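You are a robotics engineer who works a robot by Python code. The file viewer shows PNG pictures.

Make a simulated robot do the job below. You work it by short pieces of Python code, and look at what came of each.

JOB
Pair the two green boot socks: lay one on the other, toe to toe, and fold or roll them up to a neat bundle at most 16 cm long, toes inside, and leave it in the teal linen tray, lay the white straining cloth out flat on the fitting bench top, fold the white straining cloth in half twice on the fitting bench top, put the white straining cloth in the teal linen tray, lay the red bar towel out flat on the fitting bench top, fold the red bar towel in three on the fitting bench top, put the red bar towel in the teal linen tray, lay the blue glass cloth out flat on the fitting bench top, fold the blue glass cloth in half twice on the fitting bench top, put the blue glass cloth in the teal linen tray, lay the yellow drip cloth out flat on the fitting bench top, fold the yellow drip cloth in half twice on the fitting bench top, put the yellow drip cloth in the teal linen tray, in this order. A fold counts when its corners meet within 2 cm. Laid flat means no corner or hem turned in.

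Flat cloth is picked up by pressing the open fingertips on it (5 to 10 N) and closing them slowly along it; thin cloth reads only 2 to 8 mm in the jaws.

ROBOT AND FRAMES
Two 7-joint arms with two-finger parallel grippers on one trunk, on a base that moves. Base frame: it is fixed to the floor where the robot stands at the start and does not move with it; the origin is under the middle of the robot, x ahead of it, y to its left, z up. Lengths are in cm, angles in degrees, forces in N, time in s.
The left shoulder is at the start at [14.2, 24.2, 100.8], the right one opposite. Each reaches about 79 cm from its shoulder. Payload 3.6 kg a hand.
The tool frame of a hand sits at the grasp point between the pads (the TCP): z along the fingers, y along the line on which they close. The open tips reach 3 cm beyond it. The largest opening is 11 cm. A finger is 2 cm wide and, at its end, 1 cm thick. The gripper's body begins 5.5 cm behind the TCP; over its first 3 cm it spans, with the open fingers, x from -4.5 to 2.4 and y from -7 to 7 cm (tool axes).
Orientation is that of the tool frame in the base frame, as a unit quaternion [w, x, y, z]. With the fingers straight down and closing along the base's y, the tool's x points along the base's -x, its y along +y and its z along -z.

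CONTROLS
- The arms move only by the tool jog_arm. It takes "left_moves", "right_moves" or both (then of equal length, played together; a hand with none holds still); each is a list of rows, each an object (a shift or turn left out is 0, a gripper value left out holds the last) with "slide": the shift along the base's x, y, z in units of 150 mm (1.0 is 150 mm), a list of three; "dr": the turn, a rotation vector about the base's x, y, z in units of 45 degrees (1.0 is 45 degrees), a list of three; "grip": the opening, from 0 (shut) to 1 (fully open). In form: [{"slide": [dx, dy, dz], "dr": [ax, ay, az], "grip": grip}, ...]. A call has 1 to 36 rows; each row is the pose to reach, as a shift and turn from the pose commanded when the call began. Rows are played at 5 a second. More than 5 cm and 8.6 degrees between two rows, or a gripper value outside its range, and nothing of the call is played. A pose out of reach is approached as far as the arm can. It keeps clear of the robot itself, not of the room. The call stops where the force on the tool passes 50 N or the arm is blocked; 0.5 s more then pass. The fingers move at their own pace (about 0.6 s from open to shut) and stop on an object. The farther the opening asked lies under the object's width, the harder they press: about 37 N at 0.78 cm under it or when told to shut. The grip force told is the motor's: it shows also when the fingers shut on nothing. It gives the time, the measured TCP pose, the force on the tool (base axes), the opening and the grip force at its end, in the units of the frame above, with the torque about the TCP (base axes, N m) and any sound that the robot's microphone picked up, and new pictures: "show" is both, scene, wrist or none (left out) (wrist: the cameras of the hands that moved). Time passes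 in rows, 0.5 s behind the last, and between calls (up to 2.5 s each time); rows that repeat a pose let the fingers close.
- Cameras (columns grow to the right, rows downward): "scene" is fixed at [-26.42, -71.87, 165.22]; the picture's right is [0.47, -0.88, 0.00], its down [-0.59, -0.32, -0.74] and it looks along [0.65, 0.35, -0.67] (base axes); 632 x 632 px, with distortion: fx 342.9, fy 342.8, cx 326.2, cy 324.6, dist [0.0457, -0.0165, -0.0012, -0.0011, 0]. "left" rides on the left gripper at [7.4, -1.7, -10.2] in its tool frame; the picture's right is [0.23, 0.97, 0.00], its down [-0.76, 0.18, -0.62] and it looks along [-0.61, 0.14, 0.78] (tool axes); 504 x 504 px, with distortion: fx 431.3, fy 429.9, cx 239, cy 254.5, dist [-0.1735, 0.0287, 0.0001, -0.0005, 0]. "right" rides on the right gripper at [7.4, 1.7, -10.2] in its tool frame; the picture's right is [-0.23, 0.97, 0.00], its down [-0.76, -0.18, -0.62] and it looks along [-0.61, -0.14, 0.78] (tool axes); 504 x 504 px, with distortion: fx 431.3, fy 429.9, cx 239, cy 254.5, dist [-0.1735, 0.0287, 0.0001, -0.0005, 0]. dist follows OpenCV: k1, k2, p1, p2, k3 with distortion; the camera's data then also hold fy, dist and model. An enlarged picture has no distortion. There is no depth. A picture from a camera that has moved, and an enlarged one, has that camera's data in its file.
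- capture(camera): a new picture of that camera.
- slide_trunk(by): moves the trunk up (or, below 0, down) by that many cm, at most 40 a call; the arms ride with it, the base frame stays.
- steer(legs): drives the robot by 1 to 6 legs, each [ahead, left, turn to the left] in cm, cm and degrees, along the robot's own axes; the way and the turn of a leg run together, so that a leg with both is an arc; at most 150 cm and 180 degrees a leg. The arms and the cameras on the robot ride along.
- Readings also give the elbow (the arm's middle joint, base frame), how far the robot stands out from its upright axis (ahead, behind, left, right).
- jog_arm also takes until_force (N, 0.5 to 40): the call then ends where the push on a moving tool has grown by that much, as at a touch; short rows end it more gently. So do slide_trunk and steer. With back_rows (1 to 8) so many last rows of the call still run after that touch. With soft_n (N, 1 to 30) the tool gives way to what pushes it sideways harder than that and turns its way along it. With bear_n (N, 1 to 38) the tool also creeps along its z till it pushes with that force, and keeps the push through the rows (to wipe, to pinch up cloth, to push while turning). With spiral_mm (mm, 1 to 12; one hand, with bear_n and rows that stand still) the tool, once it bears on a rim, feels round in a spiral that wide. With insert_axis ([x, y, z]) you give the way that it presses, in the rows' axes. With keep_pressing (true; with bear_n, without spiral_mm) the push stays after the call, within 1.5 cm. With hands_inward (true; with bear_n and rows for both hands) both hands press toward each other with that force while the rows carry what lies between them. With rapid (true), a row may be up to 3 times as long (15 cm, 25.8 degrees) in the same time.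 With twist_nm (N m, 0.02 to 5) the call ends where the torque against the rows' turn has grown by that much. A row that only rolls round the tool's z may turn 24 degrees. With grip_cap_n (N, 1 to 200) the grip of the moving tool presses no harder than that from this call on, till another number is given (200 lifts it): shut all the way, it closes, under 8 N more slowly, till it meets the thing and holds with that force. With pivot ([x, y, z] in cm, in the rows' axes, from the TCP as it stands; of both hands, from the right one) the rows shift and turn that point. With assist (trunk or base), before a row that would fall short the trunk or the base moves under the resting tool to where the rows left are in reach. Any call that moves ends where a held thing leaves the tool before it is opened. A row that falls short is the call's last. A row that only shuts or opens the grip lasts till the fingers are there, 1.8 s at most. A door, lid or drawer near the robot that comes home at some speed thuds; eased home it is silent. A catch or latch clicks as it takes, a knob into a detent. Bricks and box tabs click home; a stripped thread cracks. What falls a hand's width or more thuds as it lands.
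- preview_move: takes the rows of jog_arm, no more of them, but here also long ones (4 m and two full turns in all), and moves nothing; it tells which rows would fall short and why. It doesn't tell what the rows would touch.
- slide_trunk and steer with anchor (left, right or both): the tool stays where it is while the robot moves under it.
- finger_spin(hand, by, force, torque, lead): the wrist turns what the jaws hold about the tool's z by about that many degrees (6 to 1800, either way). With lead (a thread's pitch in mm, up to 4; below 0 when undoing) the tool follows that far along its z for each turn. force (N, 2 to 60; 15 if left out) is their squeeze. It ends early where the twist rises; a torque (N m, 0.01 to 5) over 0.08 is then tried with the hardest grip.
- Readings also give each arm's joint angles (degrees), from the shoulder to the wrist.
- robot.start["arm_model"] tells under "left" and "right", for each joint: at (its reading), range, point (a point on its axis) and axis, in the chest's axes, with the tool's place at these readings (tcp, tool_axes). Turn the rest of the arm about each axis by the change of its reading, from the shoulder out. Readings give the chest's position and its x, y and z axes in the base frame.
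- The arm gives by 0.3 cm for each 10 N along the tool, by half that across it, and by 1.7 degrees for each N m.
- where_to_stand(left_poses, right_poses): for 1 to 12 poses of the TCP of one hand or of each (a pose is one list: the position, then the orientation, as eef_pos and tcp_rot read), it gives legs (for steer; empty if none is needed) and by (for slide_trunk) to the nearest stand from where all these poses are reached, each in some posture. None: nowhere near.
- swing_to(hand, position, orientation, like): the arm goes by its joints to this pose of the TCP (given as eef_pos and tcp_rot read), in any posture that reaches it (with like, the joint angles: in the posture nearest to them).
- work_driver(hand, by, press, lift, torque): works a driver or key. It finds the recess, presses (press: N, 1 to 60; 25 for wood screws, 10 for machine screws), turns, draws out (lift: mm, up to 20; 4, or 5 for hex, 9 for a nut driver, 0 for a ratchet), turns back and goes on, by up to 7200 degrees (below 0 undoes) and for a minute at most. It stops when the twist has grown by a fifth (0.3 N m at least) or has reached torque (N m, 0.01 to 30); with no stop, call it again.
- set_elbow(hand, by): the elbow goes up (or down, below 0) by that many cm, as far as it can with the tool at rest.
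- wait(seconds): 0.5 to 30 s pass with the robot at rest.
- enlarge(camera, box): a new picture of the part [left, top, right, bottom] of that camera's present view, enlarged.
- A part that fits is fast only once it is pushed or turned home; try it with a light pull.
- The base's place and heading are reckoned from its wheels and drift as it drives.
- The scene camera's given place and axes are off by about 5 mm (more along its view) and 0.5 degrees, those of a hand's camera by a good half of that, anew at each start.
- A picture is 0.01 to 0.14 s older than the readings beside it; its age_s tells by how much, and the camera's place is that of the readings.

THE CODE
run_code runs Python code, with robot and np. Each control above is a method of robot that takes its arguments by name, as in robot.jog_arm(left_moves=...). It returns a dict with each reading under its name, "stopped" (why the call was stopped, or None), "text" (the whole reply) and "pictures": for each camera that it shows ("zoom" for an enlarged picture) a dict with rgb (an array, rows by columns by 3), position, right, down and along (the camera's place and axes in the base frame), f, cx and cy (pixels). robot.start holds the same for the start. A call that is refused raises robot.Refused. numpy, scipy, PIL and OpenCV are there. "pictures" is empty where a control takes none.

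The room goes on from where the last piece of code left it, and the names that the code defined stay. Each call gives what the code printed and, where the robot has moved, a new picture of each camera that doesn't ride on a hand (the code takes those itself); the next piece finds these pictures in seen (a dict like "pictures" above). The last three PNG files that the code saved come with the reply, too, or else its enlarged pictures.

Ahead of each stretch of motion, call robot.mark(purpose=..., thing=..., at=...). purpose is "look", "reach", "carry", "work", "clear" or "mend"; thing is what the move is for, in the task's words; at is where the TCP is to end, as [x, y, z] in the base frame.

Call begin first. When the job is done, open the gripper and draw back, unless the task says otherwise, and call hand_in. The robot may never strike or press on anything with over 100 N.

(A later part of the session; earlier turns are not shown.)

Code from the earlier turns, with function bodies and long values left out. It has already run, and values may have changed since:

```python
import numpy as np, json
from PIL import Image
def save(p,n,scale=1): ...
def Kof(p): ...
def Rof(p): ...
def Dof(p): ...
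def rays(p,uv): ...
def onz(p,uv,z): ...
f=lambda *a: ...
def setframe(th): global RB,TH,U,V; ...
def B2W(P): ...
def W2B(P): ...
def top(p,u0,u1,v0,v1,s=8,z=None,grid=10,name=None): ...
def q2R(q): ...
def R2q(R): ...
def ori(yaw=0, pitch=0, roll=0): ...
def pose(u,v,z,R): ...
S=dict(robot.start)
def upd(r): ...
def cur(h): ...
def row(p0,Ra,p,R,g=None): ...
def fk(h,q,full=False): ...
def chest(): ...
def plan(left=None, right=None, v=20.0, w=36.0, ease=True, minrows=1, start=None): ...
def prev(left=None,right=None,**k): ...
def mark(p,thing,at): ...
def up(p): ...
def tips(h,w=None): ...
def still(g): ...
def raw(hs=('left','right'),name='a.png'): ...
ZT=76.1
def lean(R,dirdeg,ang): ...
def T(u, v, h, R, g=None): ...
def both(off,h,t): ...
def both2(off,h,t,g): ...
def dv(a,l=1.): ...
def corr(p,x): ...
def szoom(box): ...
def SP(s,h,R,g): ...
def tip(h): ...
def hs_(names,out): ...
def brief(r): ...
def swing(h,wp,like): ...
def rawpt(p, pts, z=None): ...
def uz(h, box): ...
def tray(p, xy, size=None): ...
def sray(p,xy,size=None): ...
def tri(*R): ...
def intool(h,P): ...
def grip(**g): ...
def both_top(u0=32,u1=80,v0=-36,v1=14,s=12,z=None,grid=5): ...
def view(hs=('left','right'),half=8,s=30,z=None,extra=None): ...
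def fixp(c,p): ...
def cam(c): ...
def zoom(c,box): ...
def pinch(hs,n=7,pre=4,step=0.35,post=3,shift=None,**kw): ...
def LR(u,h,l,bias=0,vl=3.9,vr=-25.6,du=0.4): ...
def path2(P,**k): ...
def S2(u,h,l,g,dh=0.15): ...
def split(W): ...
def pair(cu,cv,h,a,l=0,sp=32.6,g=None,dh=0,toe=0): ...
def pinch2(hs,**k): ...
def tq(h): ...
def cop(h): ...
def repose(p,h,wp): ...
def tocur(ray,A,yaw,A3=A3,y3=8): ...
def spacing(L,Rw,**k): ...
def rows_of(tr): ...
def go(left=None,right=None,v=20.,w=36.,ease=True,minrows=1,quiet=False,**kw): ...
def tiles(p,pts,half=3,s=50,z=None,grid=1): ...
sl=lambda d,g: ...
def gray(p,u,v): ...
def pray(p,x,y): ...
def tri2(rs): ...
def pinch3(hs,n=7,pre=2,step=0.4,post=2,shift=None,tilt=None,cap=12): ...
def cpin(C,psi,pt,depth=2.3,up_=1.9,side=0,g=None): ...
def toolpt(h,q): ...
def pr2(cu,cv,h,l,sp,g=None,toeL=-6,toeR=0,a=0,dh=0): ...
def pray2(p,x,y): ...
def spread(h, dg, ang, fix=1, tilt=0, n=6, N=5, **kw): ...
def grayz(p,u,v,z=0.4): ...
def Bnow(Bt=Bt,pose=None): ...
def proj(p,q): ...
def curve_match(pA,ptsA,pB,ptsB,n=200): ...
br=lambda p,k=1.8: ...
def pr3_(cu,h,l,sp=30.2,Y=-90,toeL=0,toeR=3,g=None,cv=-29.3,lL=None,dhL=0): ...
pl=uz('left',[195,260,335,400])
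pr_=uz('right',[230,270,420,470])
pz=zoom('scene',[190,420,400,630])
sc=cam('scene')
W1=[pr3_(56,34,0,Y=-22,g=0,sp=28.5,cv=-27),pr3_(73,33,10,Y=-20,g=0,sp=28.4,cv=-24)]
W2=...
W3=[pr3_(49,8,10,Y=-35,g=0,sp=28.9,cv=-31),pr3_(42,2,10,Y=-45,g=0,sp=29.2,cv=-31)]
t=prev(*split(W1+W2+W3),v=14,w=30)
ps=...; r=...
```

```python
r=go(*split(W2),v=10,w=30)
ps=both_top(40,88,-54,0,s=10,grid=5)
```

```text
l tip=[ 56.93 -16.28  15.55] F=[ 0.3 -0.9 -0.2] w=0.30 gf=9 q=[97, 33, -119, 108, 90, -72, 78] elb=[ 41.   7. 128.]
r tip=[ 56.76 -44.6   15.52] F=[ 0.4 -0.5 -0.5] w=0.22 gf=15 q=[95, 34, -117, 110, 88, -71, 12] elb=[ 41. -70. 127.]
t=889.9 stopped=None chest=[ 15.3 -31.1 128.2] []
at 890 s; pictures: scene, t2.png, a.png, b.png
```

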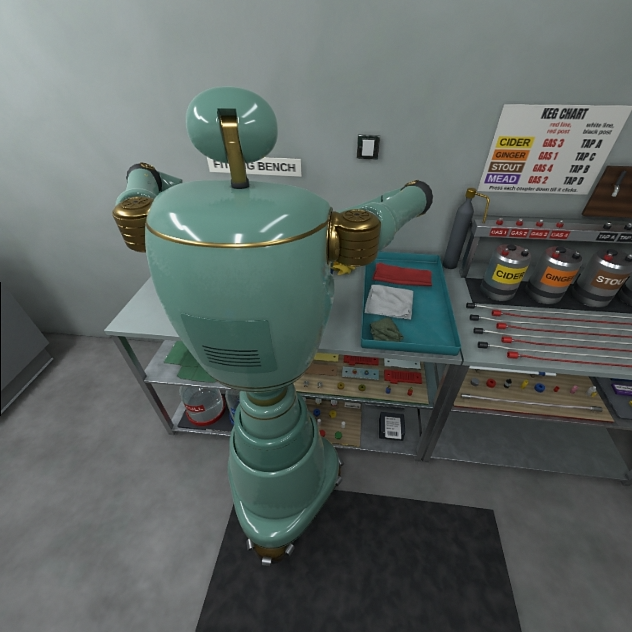

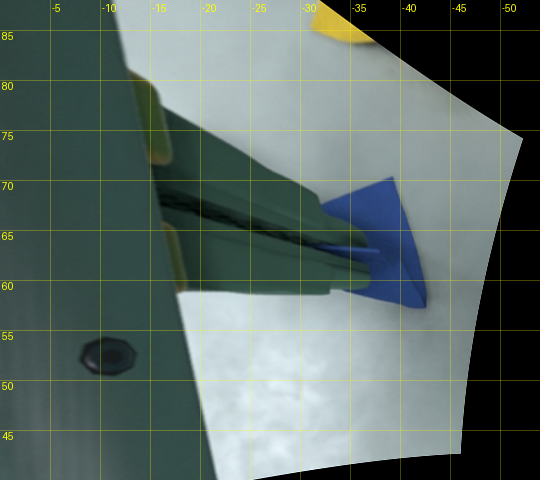

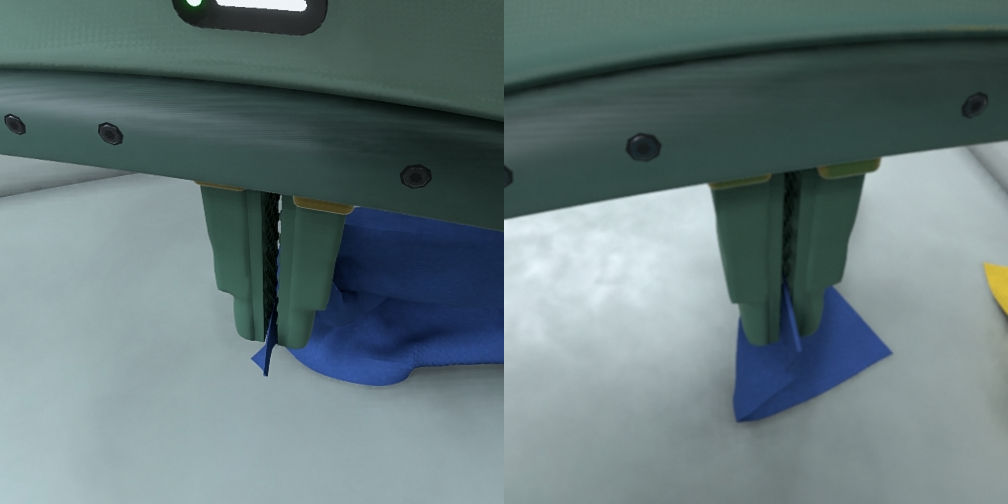

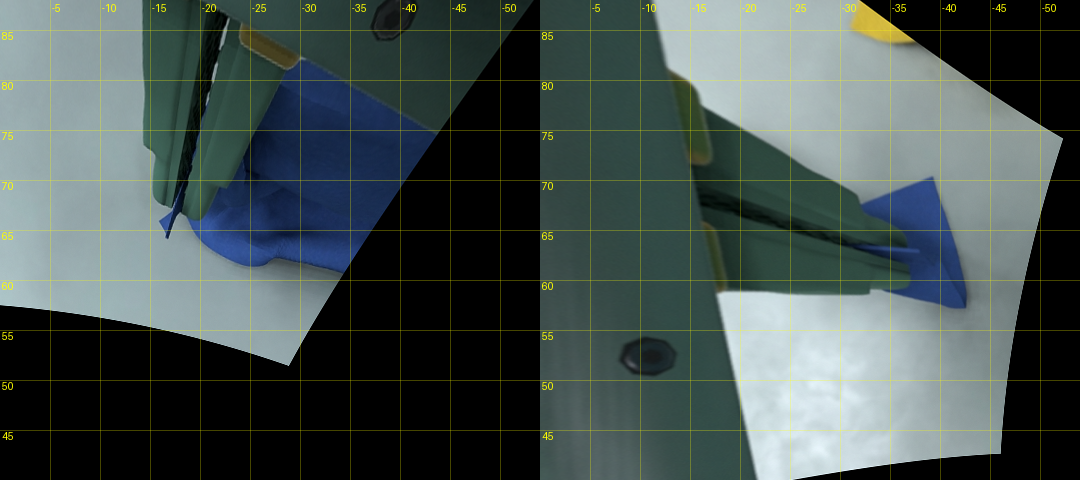

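```python
W3=[pr3_(49,8.5,10,Y=-35,g=0,sp=28.9,cv=-31),pr3_(41.5,3.5,10,Y=-45,g=0,sp=29.2,cv=-31)]
r=go(*split(W3),v=10,w=30)
ps=both_top(34,80,-54,0,s=10,grid=5)
```

```text
l tip=[ 41.55 -16.37   3.52] F=[-0.8  0.2 -0.1] w=0.30 gf=10 q=[74, 33, -126, 121, 56, -78, 87] elb=[ 38.   8. 117.]
r tip=[ 41.73 -45.8    3.42] F=[ 0.1 -0.   0.8] w=0.22 gf=15 q=[72, 36, -124, 121, 52, -75, 39] elb=[ 37. -72. 117.]
t=895.2 stopped=None chest=[ 15.2 -31.1 128.2] []
at 895 s; pictures: scene, t2.png, a.png, b.png
```

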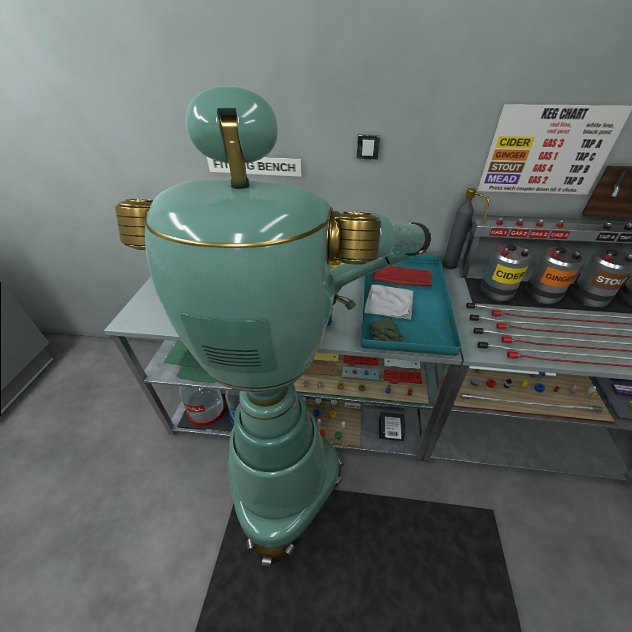

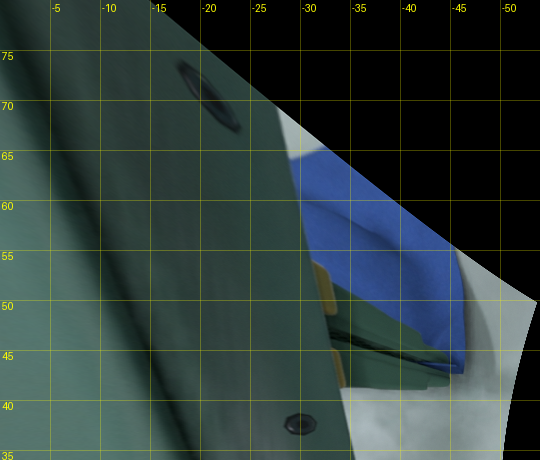

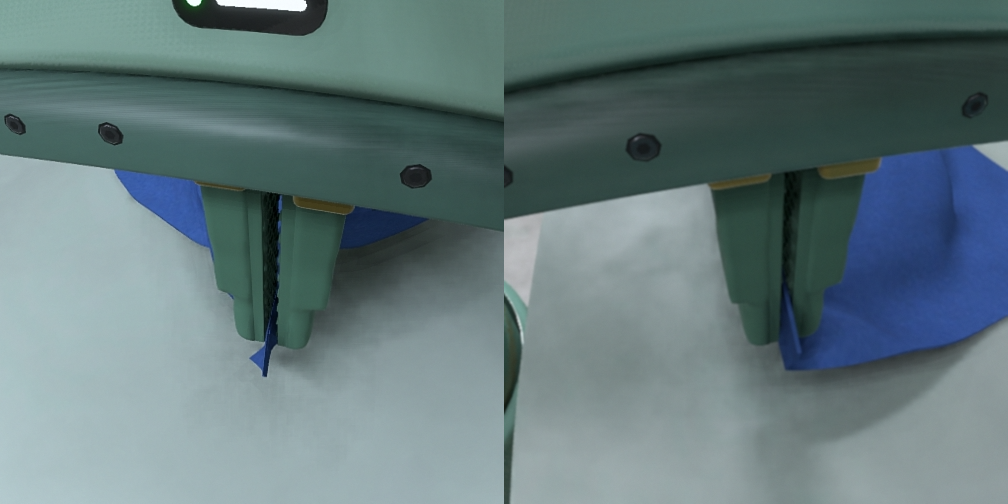

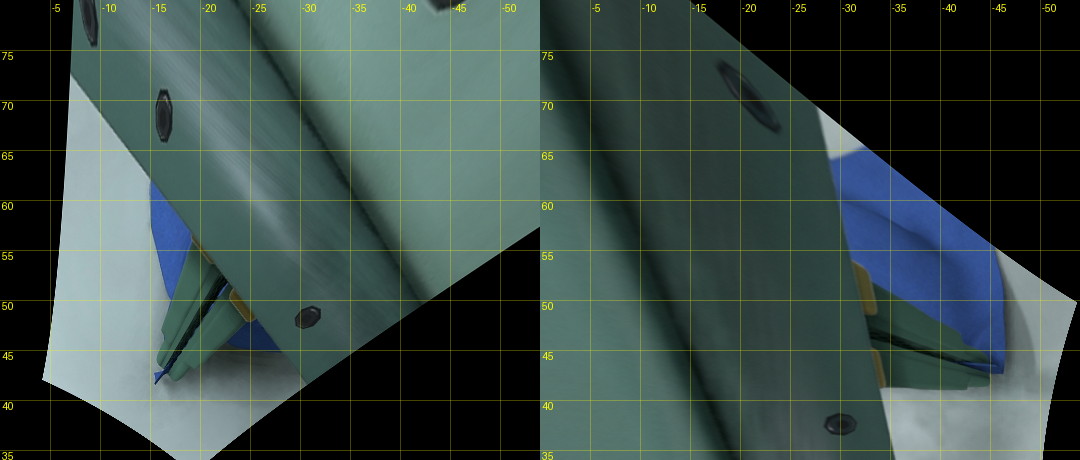

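```python
W=[pr3_(39.8,1.3,10,Y=-48,g=0,sp=29.3,cv=-31)]
W4=[pr3_(39.4,1.2,9,Y=-48,g=1.6,sp=29.3,cv=-31),pr3_(38.8,1.2,7,Y=-48,g=3.4,sp=29.4,cv=-31)]
t=prev(*split(W+W4),v=5)
if 'every' in t:
    go(*split(W),v=5,quiet=True);r=go(*split(W4),v=2.5,minrows=3)
    view()
```

```text
5 rows: every row is in reach
l tip=[ 38.71 -16.39   1.22] F=[-0.6  0.  -0.9] w=3.41 gf=0 q=[71, 32, -126, 119, 56, -78, 84] elb=[ 37.   7. 115.]
r tip=[ 38.9  -45.71   1.24] F=[-0.6 -0.3  0.7] w=3.40 gf=0 q=[70, 35, -126, 120, 52, -73, 40] elb=[ 37. -71. 115.]
t=898.0 stopped=None chest=[ 15.5 -31.  128. ] []
at 898 s; pictures: scene, t.png, a.png, b.png
```

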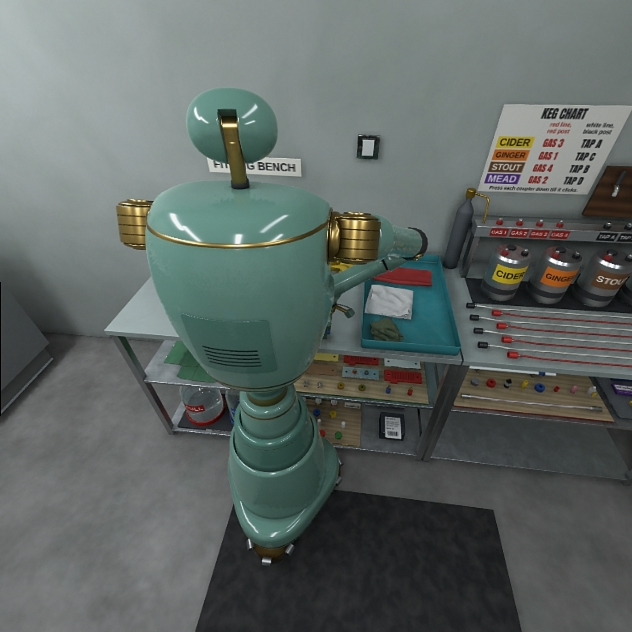

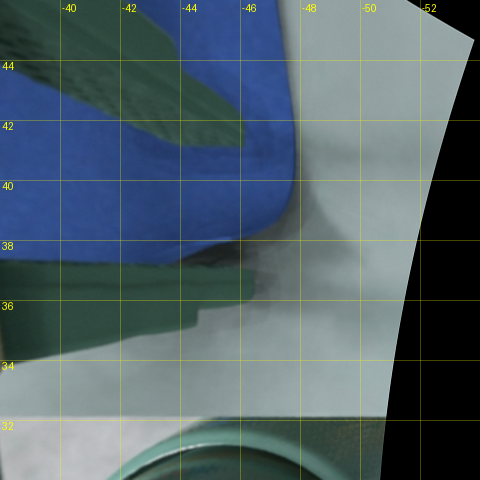

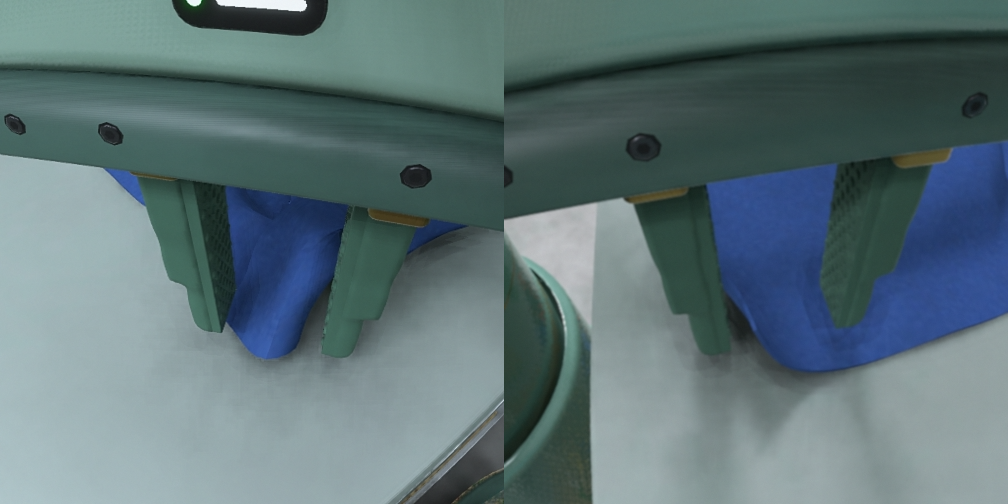

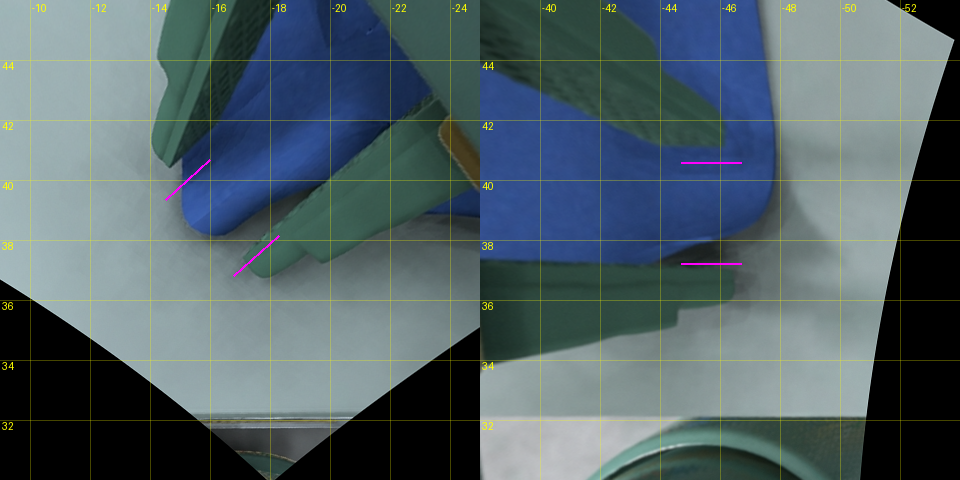

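```python
mark('clear','blue glass cloth',[50,-31,ZT+22])
W=[pr3_(37.6,2.2,5,Y=-50,g=4.6,sp=30,cv=-31),pr3_(38.5,8,3,Y=-60,g=4.8,sp=31,cv=-31),pr3_(50,19,0,Y=-90,g=4.8,sp=36,cv=-31,toeR=0)]
t=prev(*split(W),v=11)
if 'every' in t:
    r=go(*split(W),v=11)
    ps=both_top(32,76,-54,-6,s=12,grid=5)
```

```text
12 rows: every row is in reach
l tip=[ 50.13 -13.04  19.21] F=[-0.2  0.3 -0.5] w=4.78 gf=0 q=[104, 41, -121, 120, 103, -76, 10] elb=[ 38.  12. 131.]
r tip=[ 49.79 -48.7   19.08] F=[ 0.1  0.3 -0.3] w=4.81 gf=0 q=[103, 42, -120, 120, 103, -77, 11] elb=[ 38. -74. 130.]
t=901.6 stopped=None chest=[ 15.4 -31.  128.1] []
at 902 s; pictures: scene, t2.png, a.png, b.png
```

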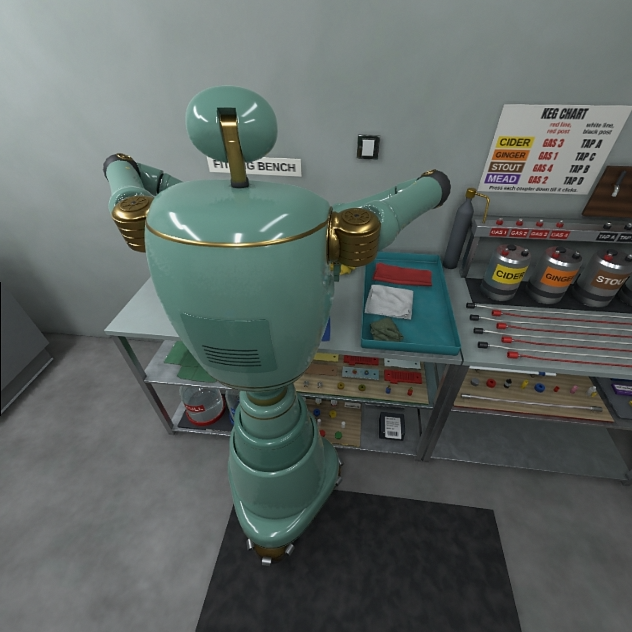

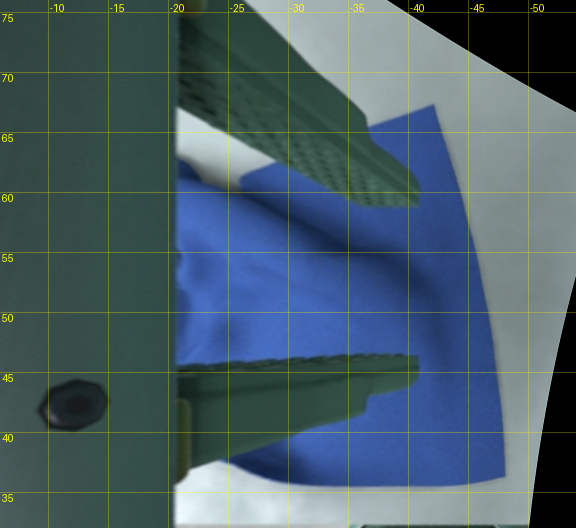

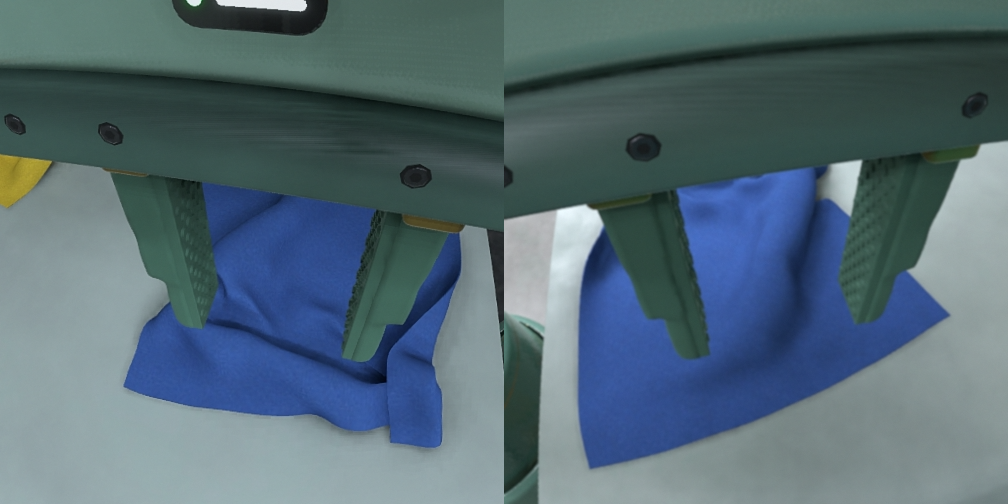

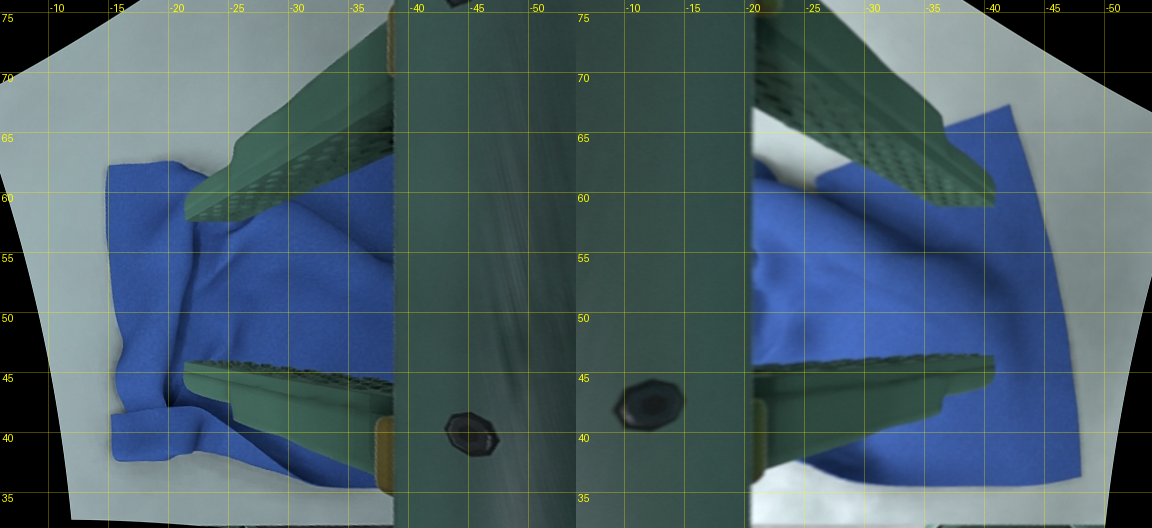

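```python
pl=uz('left',[110,170,470,504]);pr_=uz('right',[60,150,460,504])
Image.fromarray(br(pl,1.5)).save('a.png');Image.fromarray(br(pr_,1.3)).save('b.png')
pl2=uz('left',[310,280,480,450]);Image.fromarray(br(pl2,1.7)).save('c.png')
```

```text
at 902 s; pictures: a.png, b.png, c.png
```

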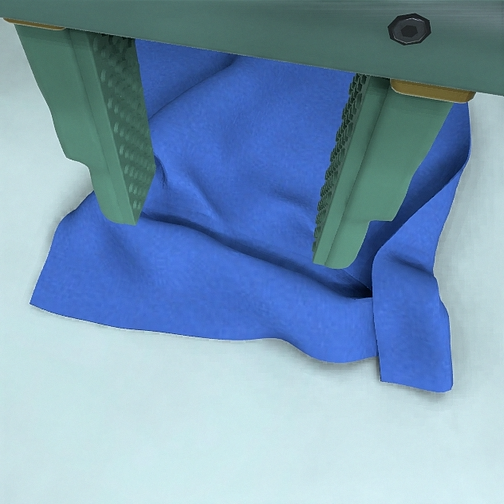

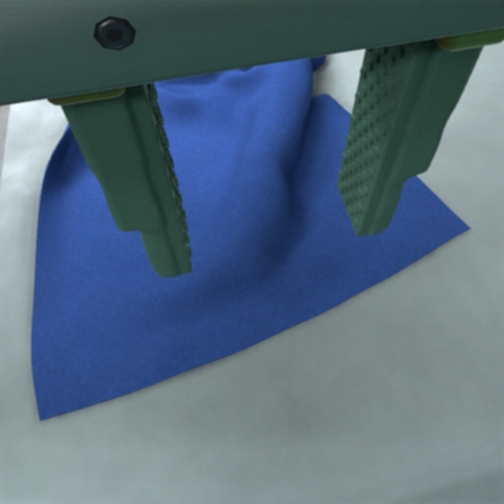

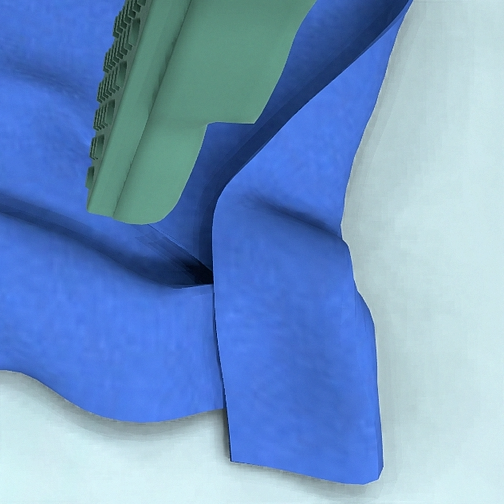

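```python
Rl=ori(-88,0);Rr=ori(108,0)
cl=np.array([59.4,-17.0]);cr=np.array([64.0,-41.2])
L=[T(*cl,4,Rl,4.5)];R=[T(*cr,4,Rr,4.5)]
t=prev(L+[T(*cl,0,Rl,4.5)],R+[T(*cr,0,Rr,4.5)],v=14)
for sp_,uu in ((30,30),(30,31)):
  for l in (-17,-25):
    W=[pair(45,-31,33,0,l=-5,sp=sp_,g=0),pair(33,-31,32,0,l=l,sp=sp_,g=0),pair(uu,-31,29,0,l=l,sp=sp_,g=0),pair(uu,-31,22,0,l=l,sp=sp_,g=0),pair(45,-31,14,0,l=l,sp=sp_,g=0),pair(64,-31,1,0,l=-5,sp=sp_,g=0)]
    print(uu,l);prev(*split(W),v=20)
if 'every' in t:
    mark('reach','blue glass cloth',[62,-29,ZT+3])
    r=go(L,R,v=14)
    view()
```

```text
11 rows: every row is in reach
30 -17
21 rows: every row is in reach
30 -25
21 rows: every row is in reach
31 -17
21 rows: every row is in reach
31 -25
21 rows: every row is in reach
l tip=[ 59.37 -16.88   3.82] F=[-0.5 -0.2 -1. ] w=4.53 gf=0 q=[80, 22, -117, 77, 99, -66, -8] elb=[ 42.   2. 120.]
r tip=[ 63.82 -41.47   4.01] F=[ 0.5 -0.5  0.7] w=4.46 gf=0 q=[77, 12, -110, 59, 105, -71, -37] elb=[ 43. -59. 118.]
t=905.5 stopped=None chest=[ 15.4 -31.  128.1] []
at 906 s; pictures: scene, t.png, a.png, b.png
```

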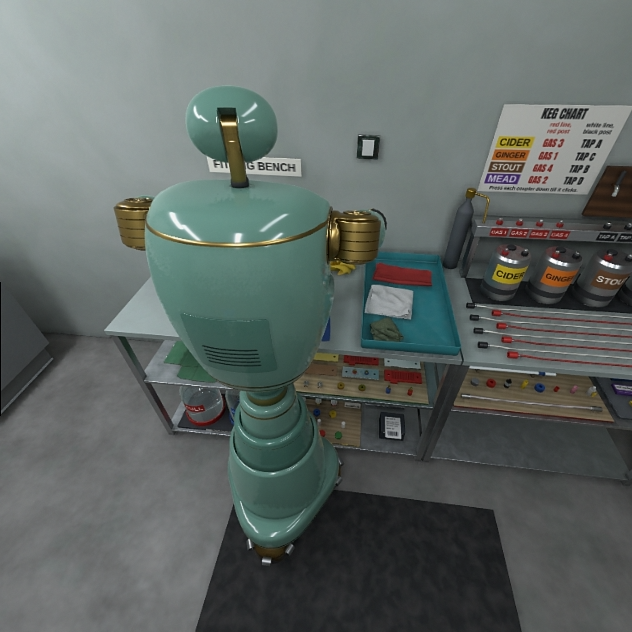

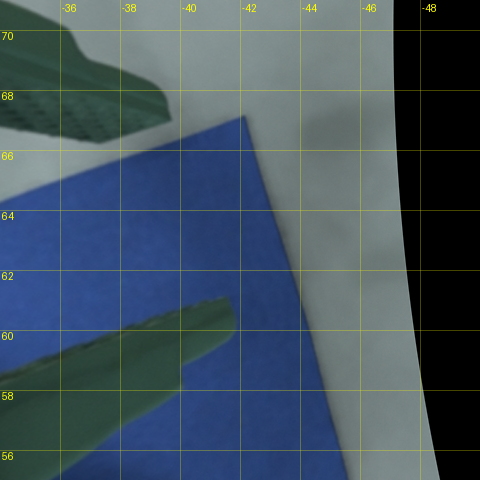

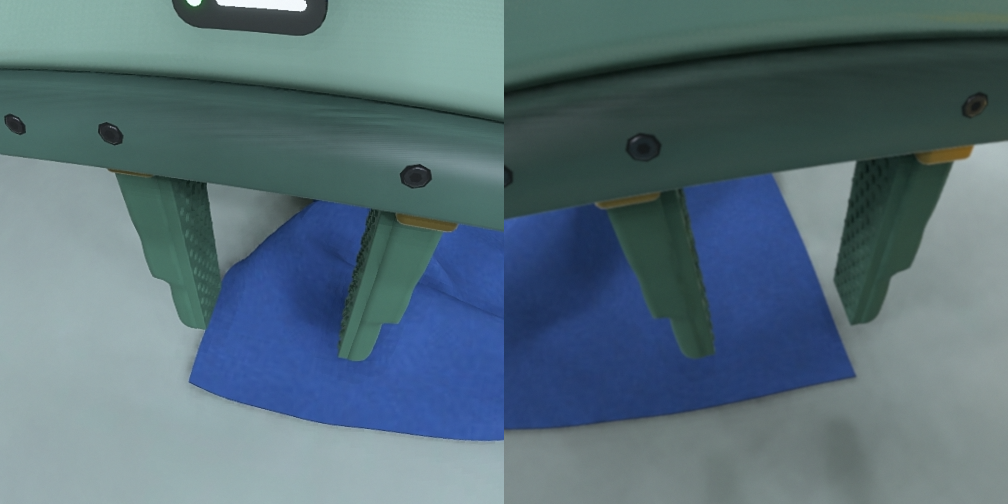

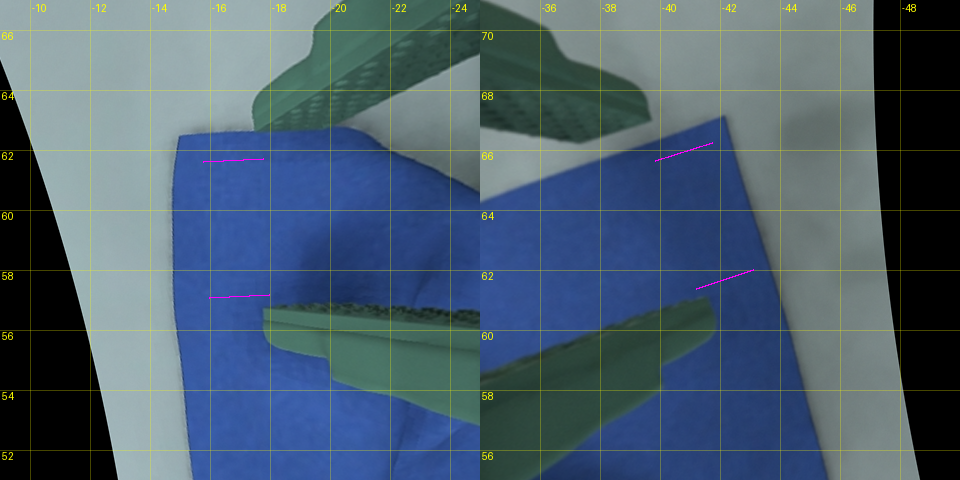

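```python
cl=np.array([59.4,-17.1]);cr=np.array([63.8,-40.8])
go([T(*cl,1.0,Rl,4.5)],[T(*cr,1.0,Rr,4.5)],v=8,quiet=True)
r=go([T(*cl,-0.4,Rl,4.5)],[T(*cr,-0.4,Rr,4.5)],v=4,until_force=3.5,quiet=True)
r=pinch3(['left','right'],n=6.5,pre=3,step=0.4,shift={'left':dv(-88,0.3),'right':dv(108,0.3)},cap=12)
view()
```

```text
l tip=[ 59.39 -17.16   0.04] F=[ 0.6 -0.3  1.2] w=4.53 gf=0 q=[75, 19, -116, 69, 97, -62, -13] elb=[ 41.   1. 117.]
r tip=[ 63.76 -40.69   0.07] F=[-0.5  0.2  0. ] w=4.46 gf=0 q=[72, 8, -110, 50, 102, -67, -41] elb=[ 42. -57. 115.]
t=908.6 stopped=stopped in row 3 (left hand): the force on the tool changed by as much as was asked; the commanded pose now lies on the row's line, as far along as the tool got chest=[ 15.3 -31.  128.1] ["stopped in row 3 (left hand): the force on the tool changed by as much as was asked; the commanded pose now lies on the row's line, as far along as the tool got"]
l tip=[ 59.6  -17.24   0.07] F=[ 1.2 -0.   4.8] w=0.24 gf=12 q=[75, 18, -115, 69, 96, -63, -13] elb=[ 41.   1. 116.]
r tip=[ 64.17 -40.69   0.06] F=[-2.2  0.1  9. ] w=0.24 gf=12 q=[71, 7, -108, 48, 102, -68, -43] elb=[ 42. -56. 115.]
t=924.2 stopped=None chest=[ 15.3 -31.  128.1] ['left_mean force: [-0.36, -0.14, 6.03]', 'right_mean force: [0.02, -1.4, 5.8]']
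at 924 s; pictures: scene, t.png, a.png, b.png
```

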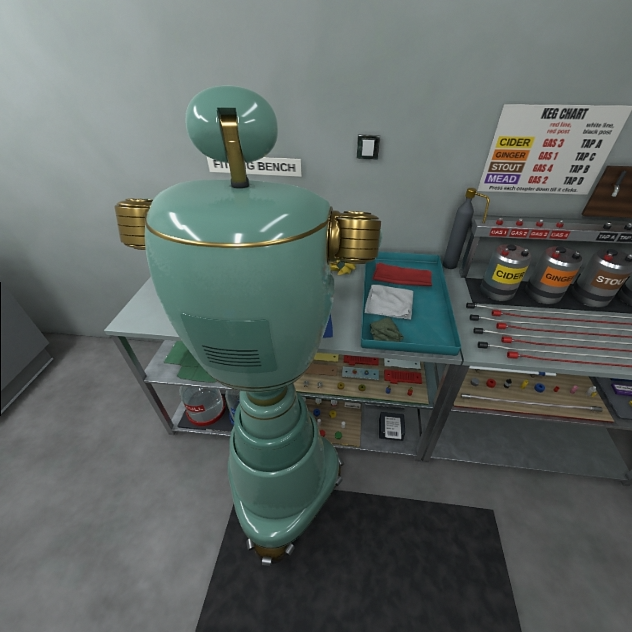

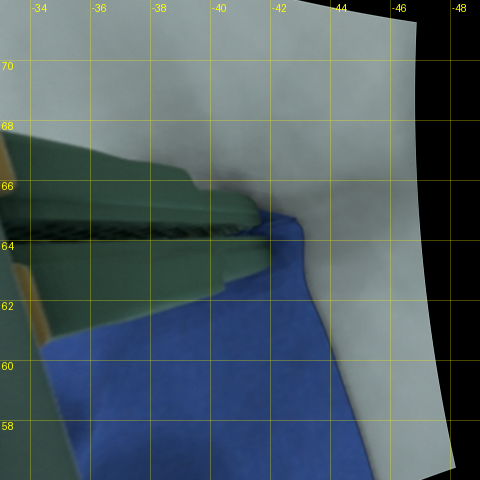

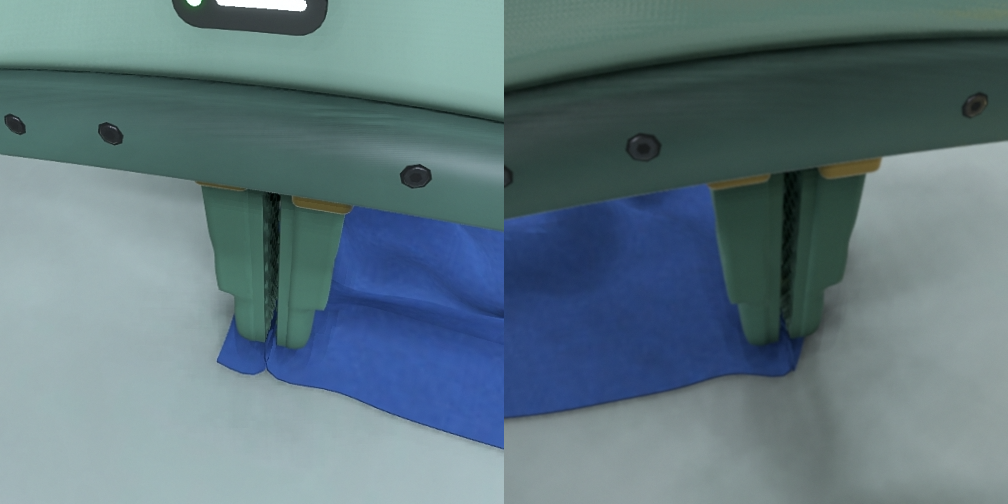

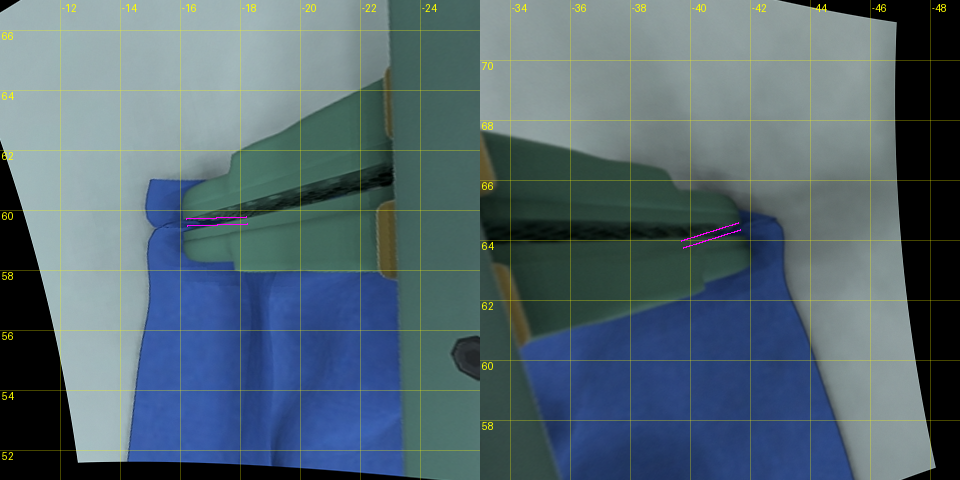

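```python
mark('work','blue glass cloth',[64,-31,ZT+4])
W=[pair(60.5,-29.3,5,8,l=0,sp=25.5,g=0),pair(54,-30,18,2,l=-2,sp=27.5,g=0),pair(45,-31,34,0,l=-6,sp=28,g=0)]
W[0]=(T(58.8,-16.6,5,ori(-87,0),0),T(62.2,-41.9,5,ori(103,0),0))
t=prev(*split(W),v=13)
if 'every' in t:
    r=go(*split(W),v=13,quiet=True)
    r=go(*split([pair(45,-31,34,0,l=-6,sp=32.5,g=0)]),v=1.8,ease=False,until_force=1.6)
    print(np.linalg.norm(tip('left')-tip('right')))
    ps={h:cam(h) for h in('left','right')};Image.fromarray(np.hstack([br(ps[h],1.3) for h in ps])).save('a.png')
```

```text
17 rows: every row is in reach
l tip=[ 44.95 -14.63  34.04] F=[ 0.2 -3.  -0.4] w=0.25 gf=12 q=[123, 43, -112, 129, 137, -92, 16] elb=[ 35.  13. 139.]
r tip=[ 44.77 -47.21  33.98] F=[-0.3  3.  -0.8] w=0.24 gf=13 q=[120, 44, -109, 130, 137, -94, 19] elb=[ 36. -75. 138.]
t=931.1 stopped=stopped in row 7 (left hand): the force on the tool changed by as much as was asked; the commanded pose now lies on the row's line, as far along as the tool got chest=[ 15.2 -31.  128.4] ["stopped in row 7 (left hand): the force on the tool changed by as much as was asked; the commanded pose now lies on the row's line, as far along as the tool got"]
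32.579001872579205
at 931 s; pictures: scene, a.png
```

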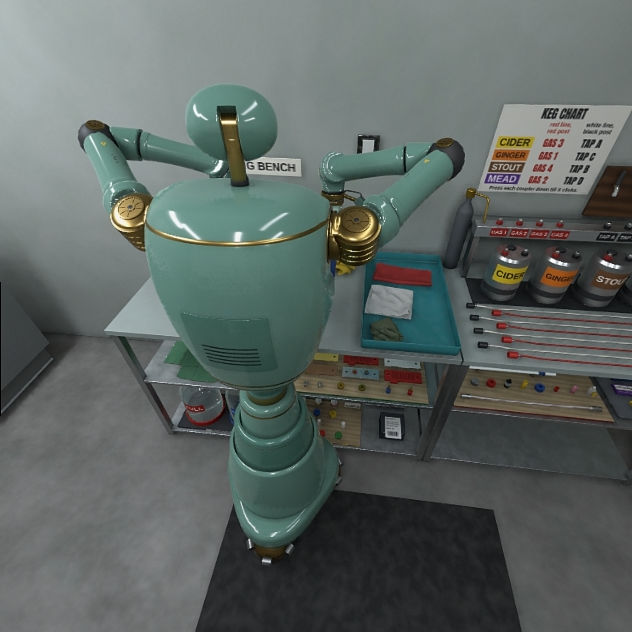

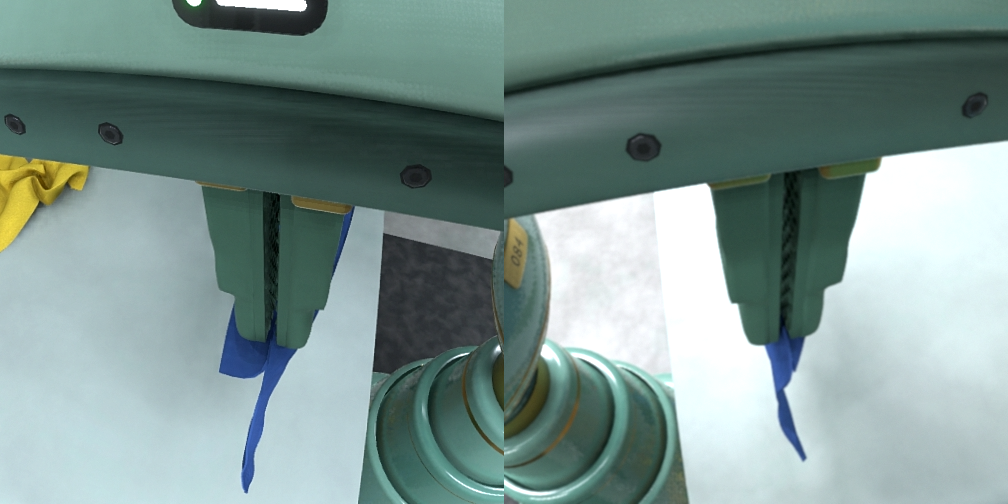

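```python
sp=31.5;cv=-31
W=[pair(36,cv,33.5,0,l=-13,sp=sp,g=0),pair(30.2,cv,31,0,l=-17,sp=sp,g=0),pair(29.8,cv,23,0,l=-17,sp=sp,g=0),pair(36,cv,18.5,0,l=-17,sp=sp,g=0),pair(46,cv,12,0,l=-17,sp=sp,g=0),pair(57,cv,5,0,l=-12,sp=sp,g=0),pair(64.5,cv,1.0,0,l=-3,sp=sp,g=0)]
t=prev(*split(W),v=11)
if 'every' in t:
    r=go(*split(W),v=11)
    ps=both_top(32,76,-54,-6,s=12,grid=5)
```

```text
30 rows: every row is in reach
l tip=[ 64.3  -15.44   0.79] F=[ 0.2 -0.6  0.8] w=0.25 gf=12 q=[52, 10, -57, 47, 74, -95, -32] elb=[ 37.  -4. 109.]
r tip=[ 64.41 -46.71   1.31] F=[-0.1 -0.5 -0.5] w=0.21 gf=12 q=[72, 14, -106, 48, 109, -73, -32] elb=[ 42. -60. 116.]
t=940.7 stopped=None chest=[ 15.2 -31.  128.4] []
at 941 s; pictures: scene, t2.png, a.png, b.png
```

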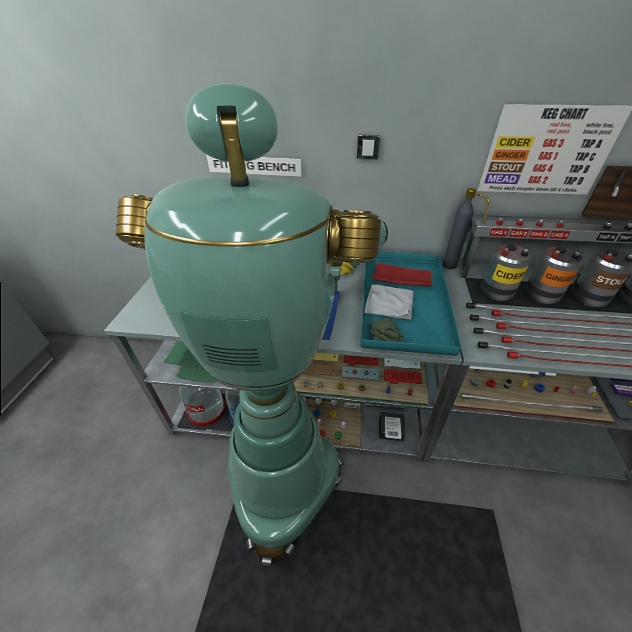

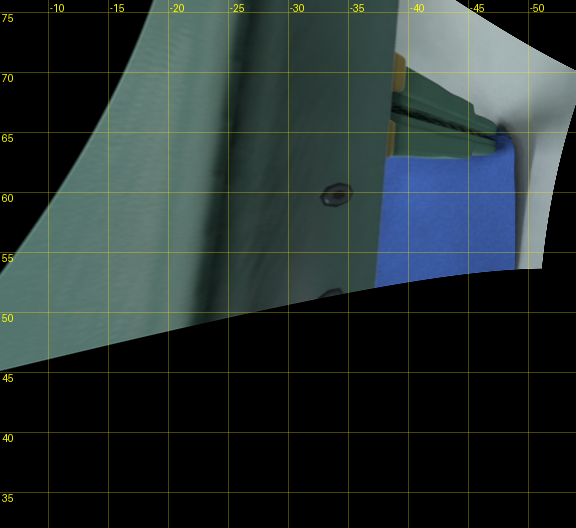

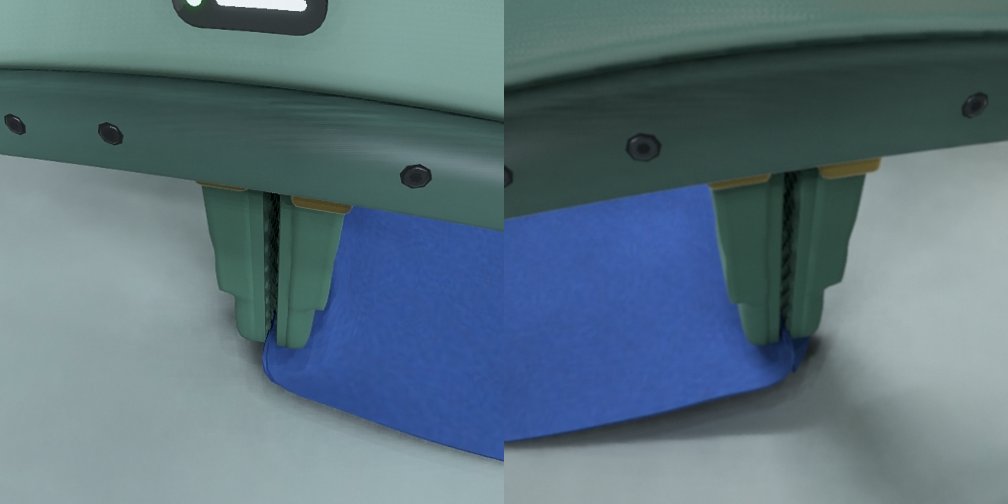

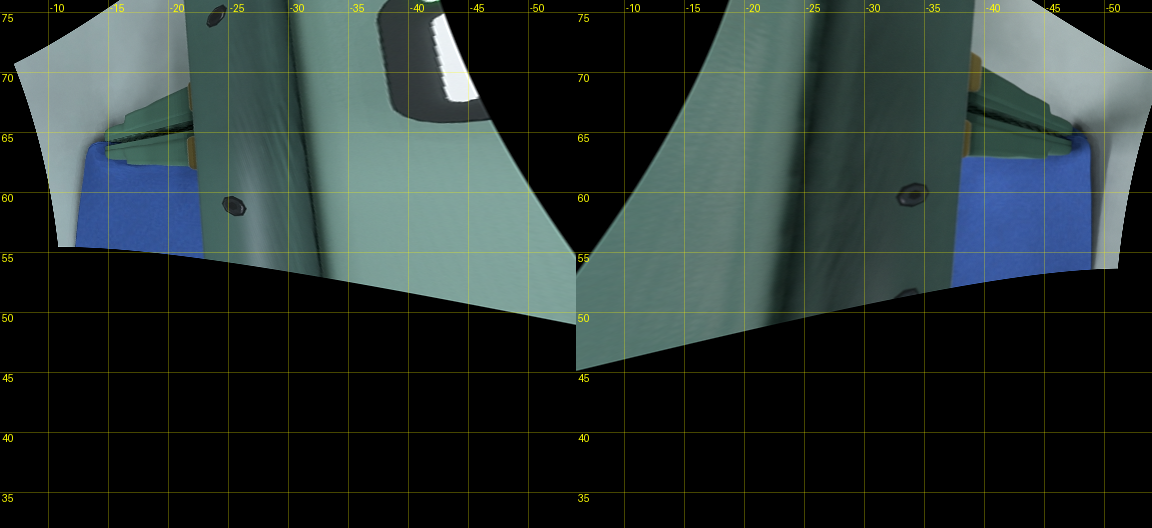

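```python
pl=uz('left',[215,295,325,405]);pr_=uz('right',[225,290,335,400]);Image.fromarray(np.hstack([br(pl,1.5),br(pr_,1.5)])).save('a.png')
pz=szoom([300,270,370,350]);top(pz,28,72,-58,-38,s=14,grid=2,name='b.png')
```

```text
at 941 s; pictures: a.png, b.png
```

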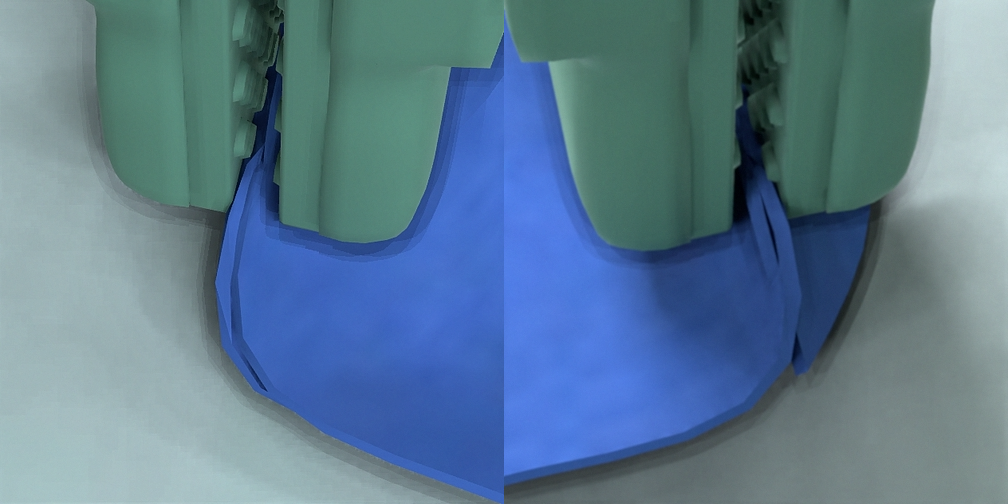

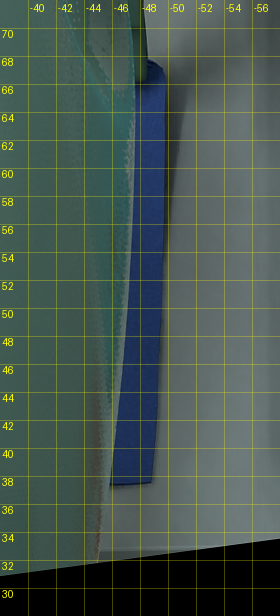

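```python
W=[pair(65.2,cv,2.9,0,l=3,sp=sp,g=0,dh=-1.2)]
r=go(*split(W),v=5,quiet=True)
pl=uz('left',[195,295,325,425]);pr_=uz('right',[225,290,335,400]);Image.fromarray(np.hstack([br(pl,1.5),br(pr_,1.5)])).save('a.png');brief(r)
```

```text
l tip=[ 65.28 -15.06   3.14] F=[-0.4 -1.   0. ] w=0.25 gf=12 q=[50, 16, -57, 61, 71, -94, -26] elb=[ 36.  -1. 108.]
r tip=[ 65.35 -46.71   1.68] F=[-0.5  0.   0. ] w=0.21 gf=12 q=[75, 17, -113, 58, 100, -62, -25] elb=[ 42. -62. 117.]
t=942.8 stopped=None chest=[ 15.2 -31.  128.4] []
at 943 s; pictures: scene, a.png
```

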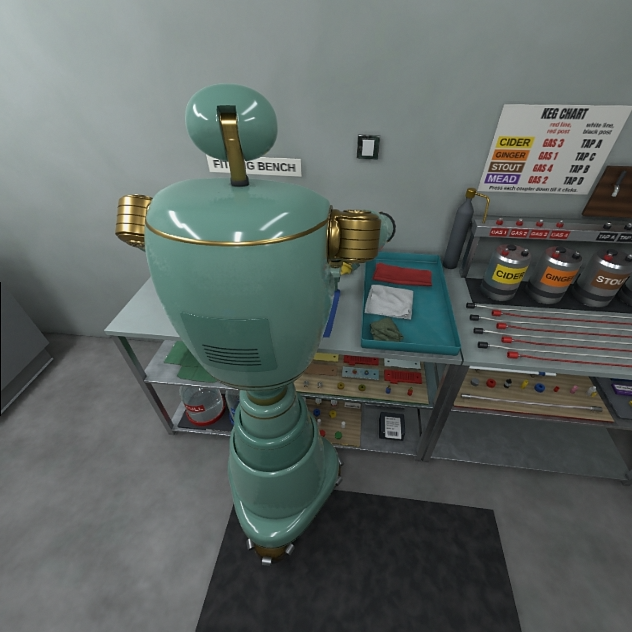

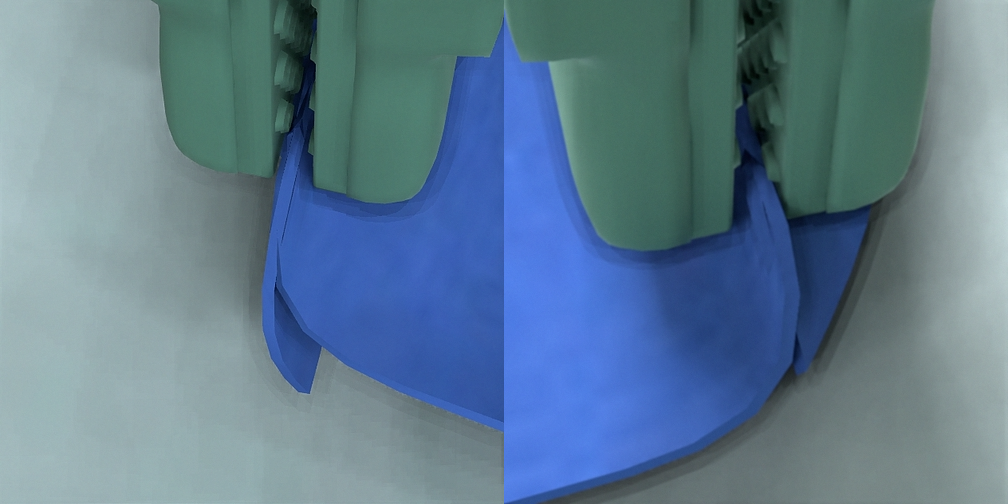

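```python
def two(uL,hL,lL,uR,hR,lR,g=0,sp=31.5,cv=-31,gR=None):
    return T(uL,cv+sp/2,hL,lean(ori(-90,0),0,lL),g),T(uR,cv-sp/2,hR,lean(ori(90,0),0,lR),g if gR is None else gR)
W=[two(65.3,1.7,10,65.3,1.3,3),two(64.2,1.1,10,65.0,0.9,2),two(63.0,0.65,5,64.7,0.65,1)]
r=go(*split(W),v=3,quiet=True)
pl=uz('left',[195,295,325,425]);pr_=uz('right',[225,290,335,400]);Image.fromarray(np.hstack([br(pl,1.5),br(pr_,1.5)])).save('a.png');brief(r)
```

```text
l tip=[ 63.04 -15.3    0.75] F=[ 0.3 -0.1 -0.7] w=0.25 gf=12 q=[46, 18, -59, 66, 66, -90, -24] elb=[ 35.   1. 107.]
r tip=[ 64.6  -46.93   0.58] F=[0.7 1.4 0. ] w=0.21 gf=12 q=[73, 16, -112, 55, 103, -63, -28] elb=[ 42. -61. 116.]
t=945.0 stopped=None chest=[ 15.2 -31.  128.5] []
at 945 s; pictures: scene, a.png
```

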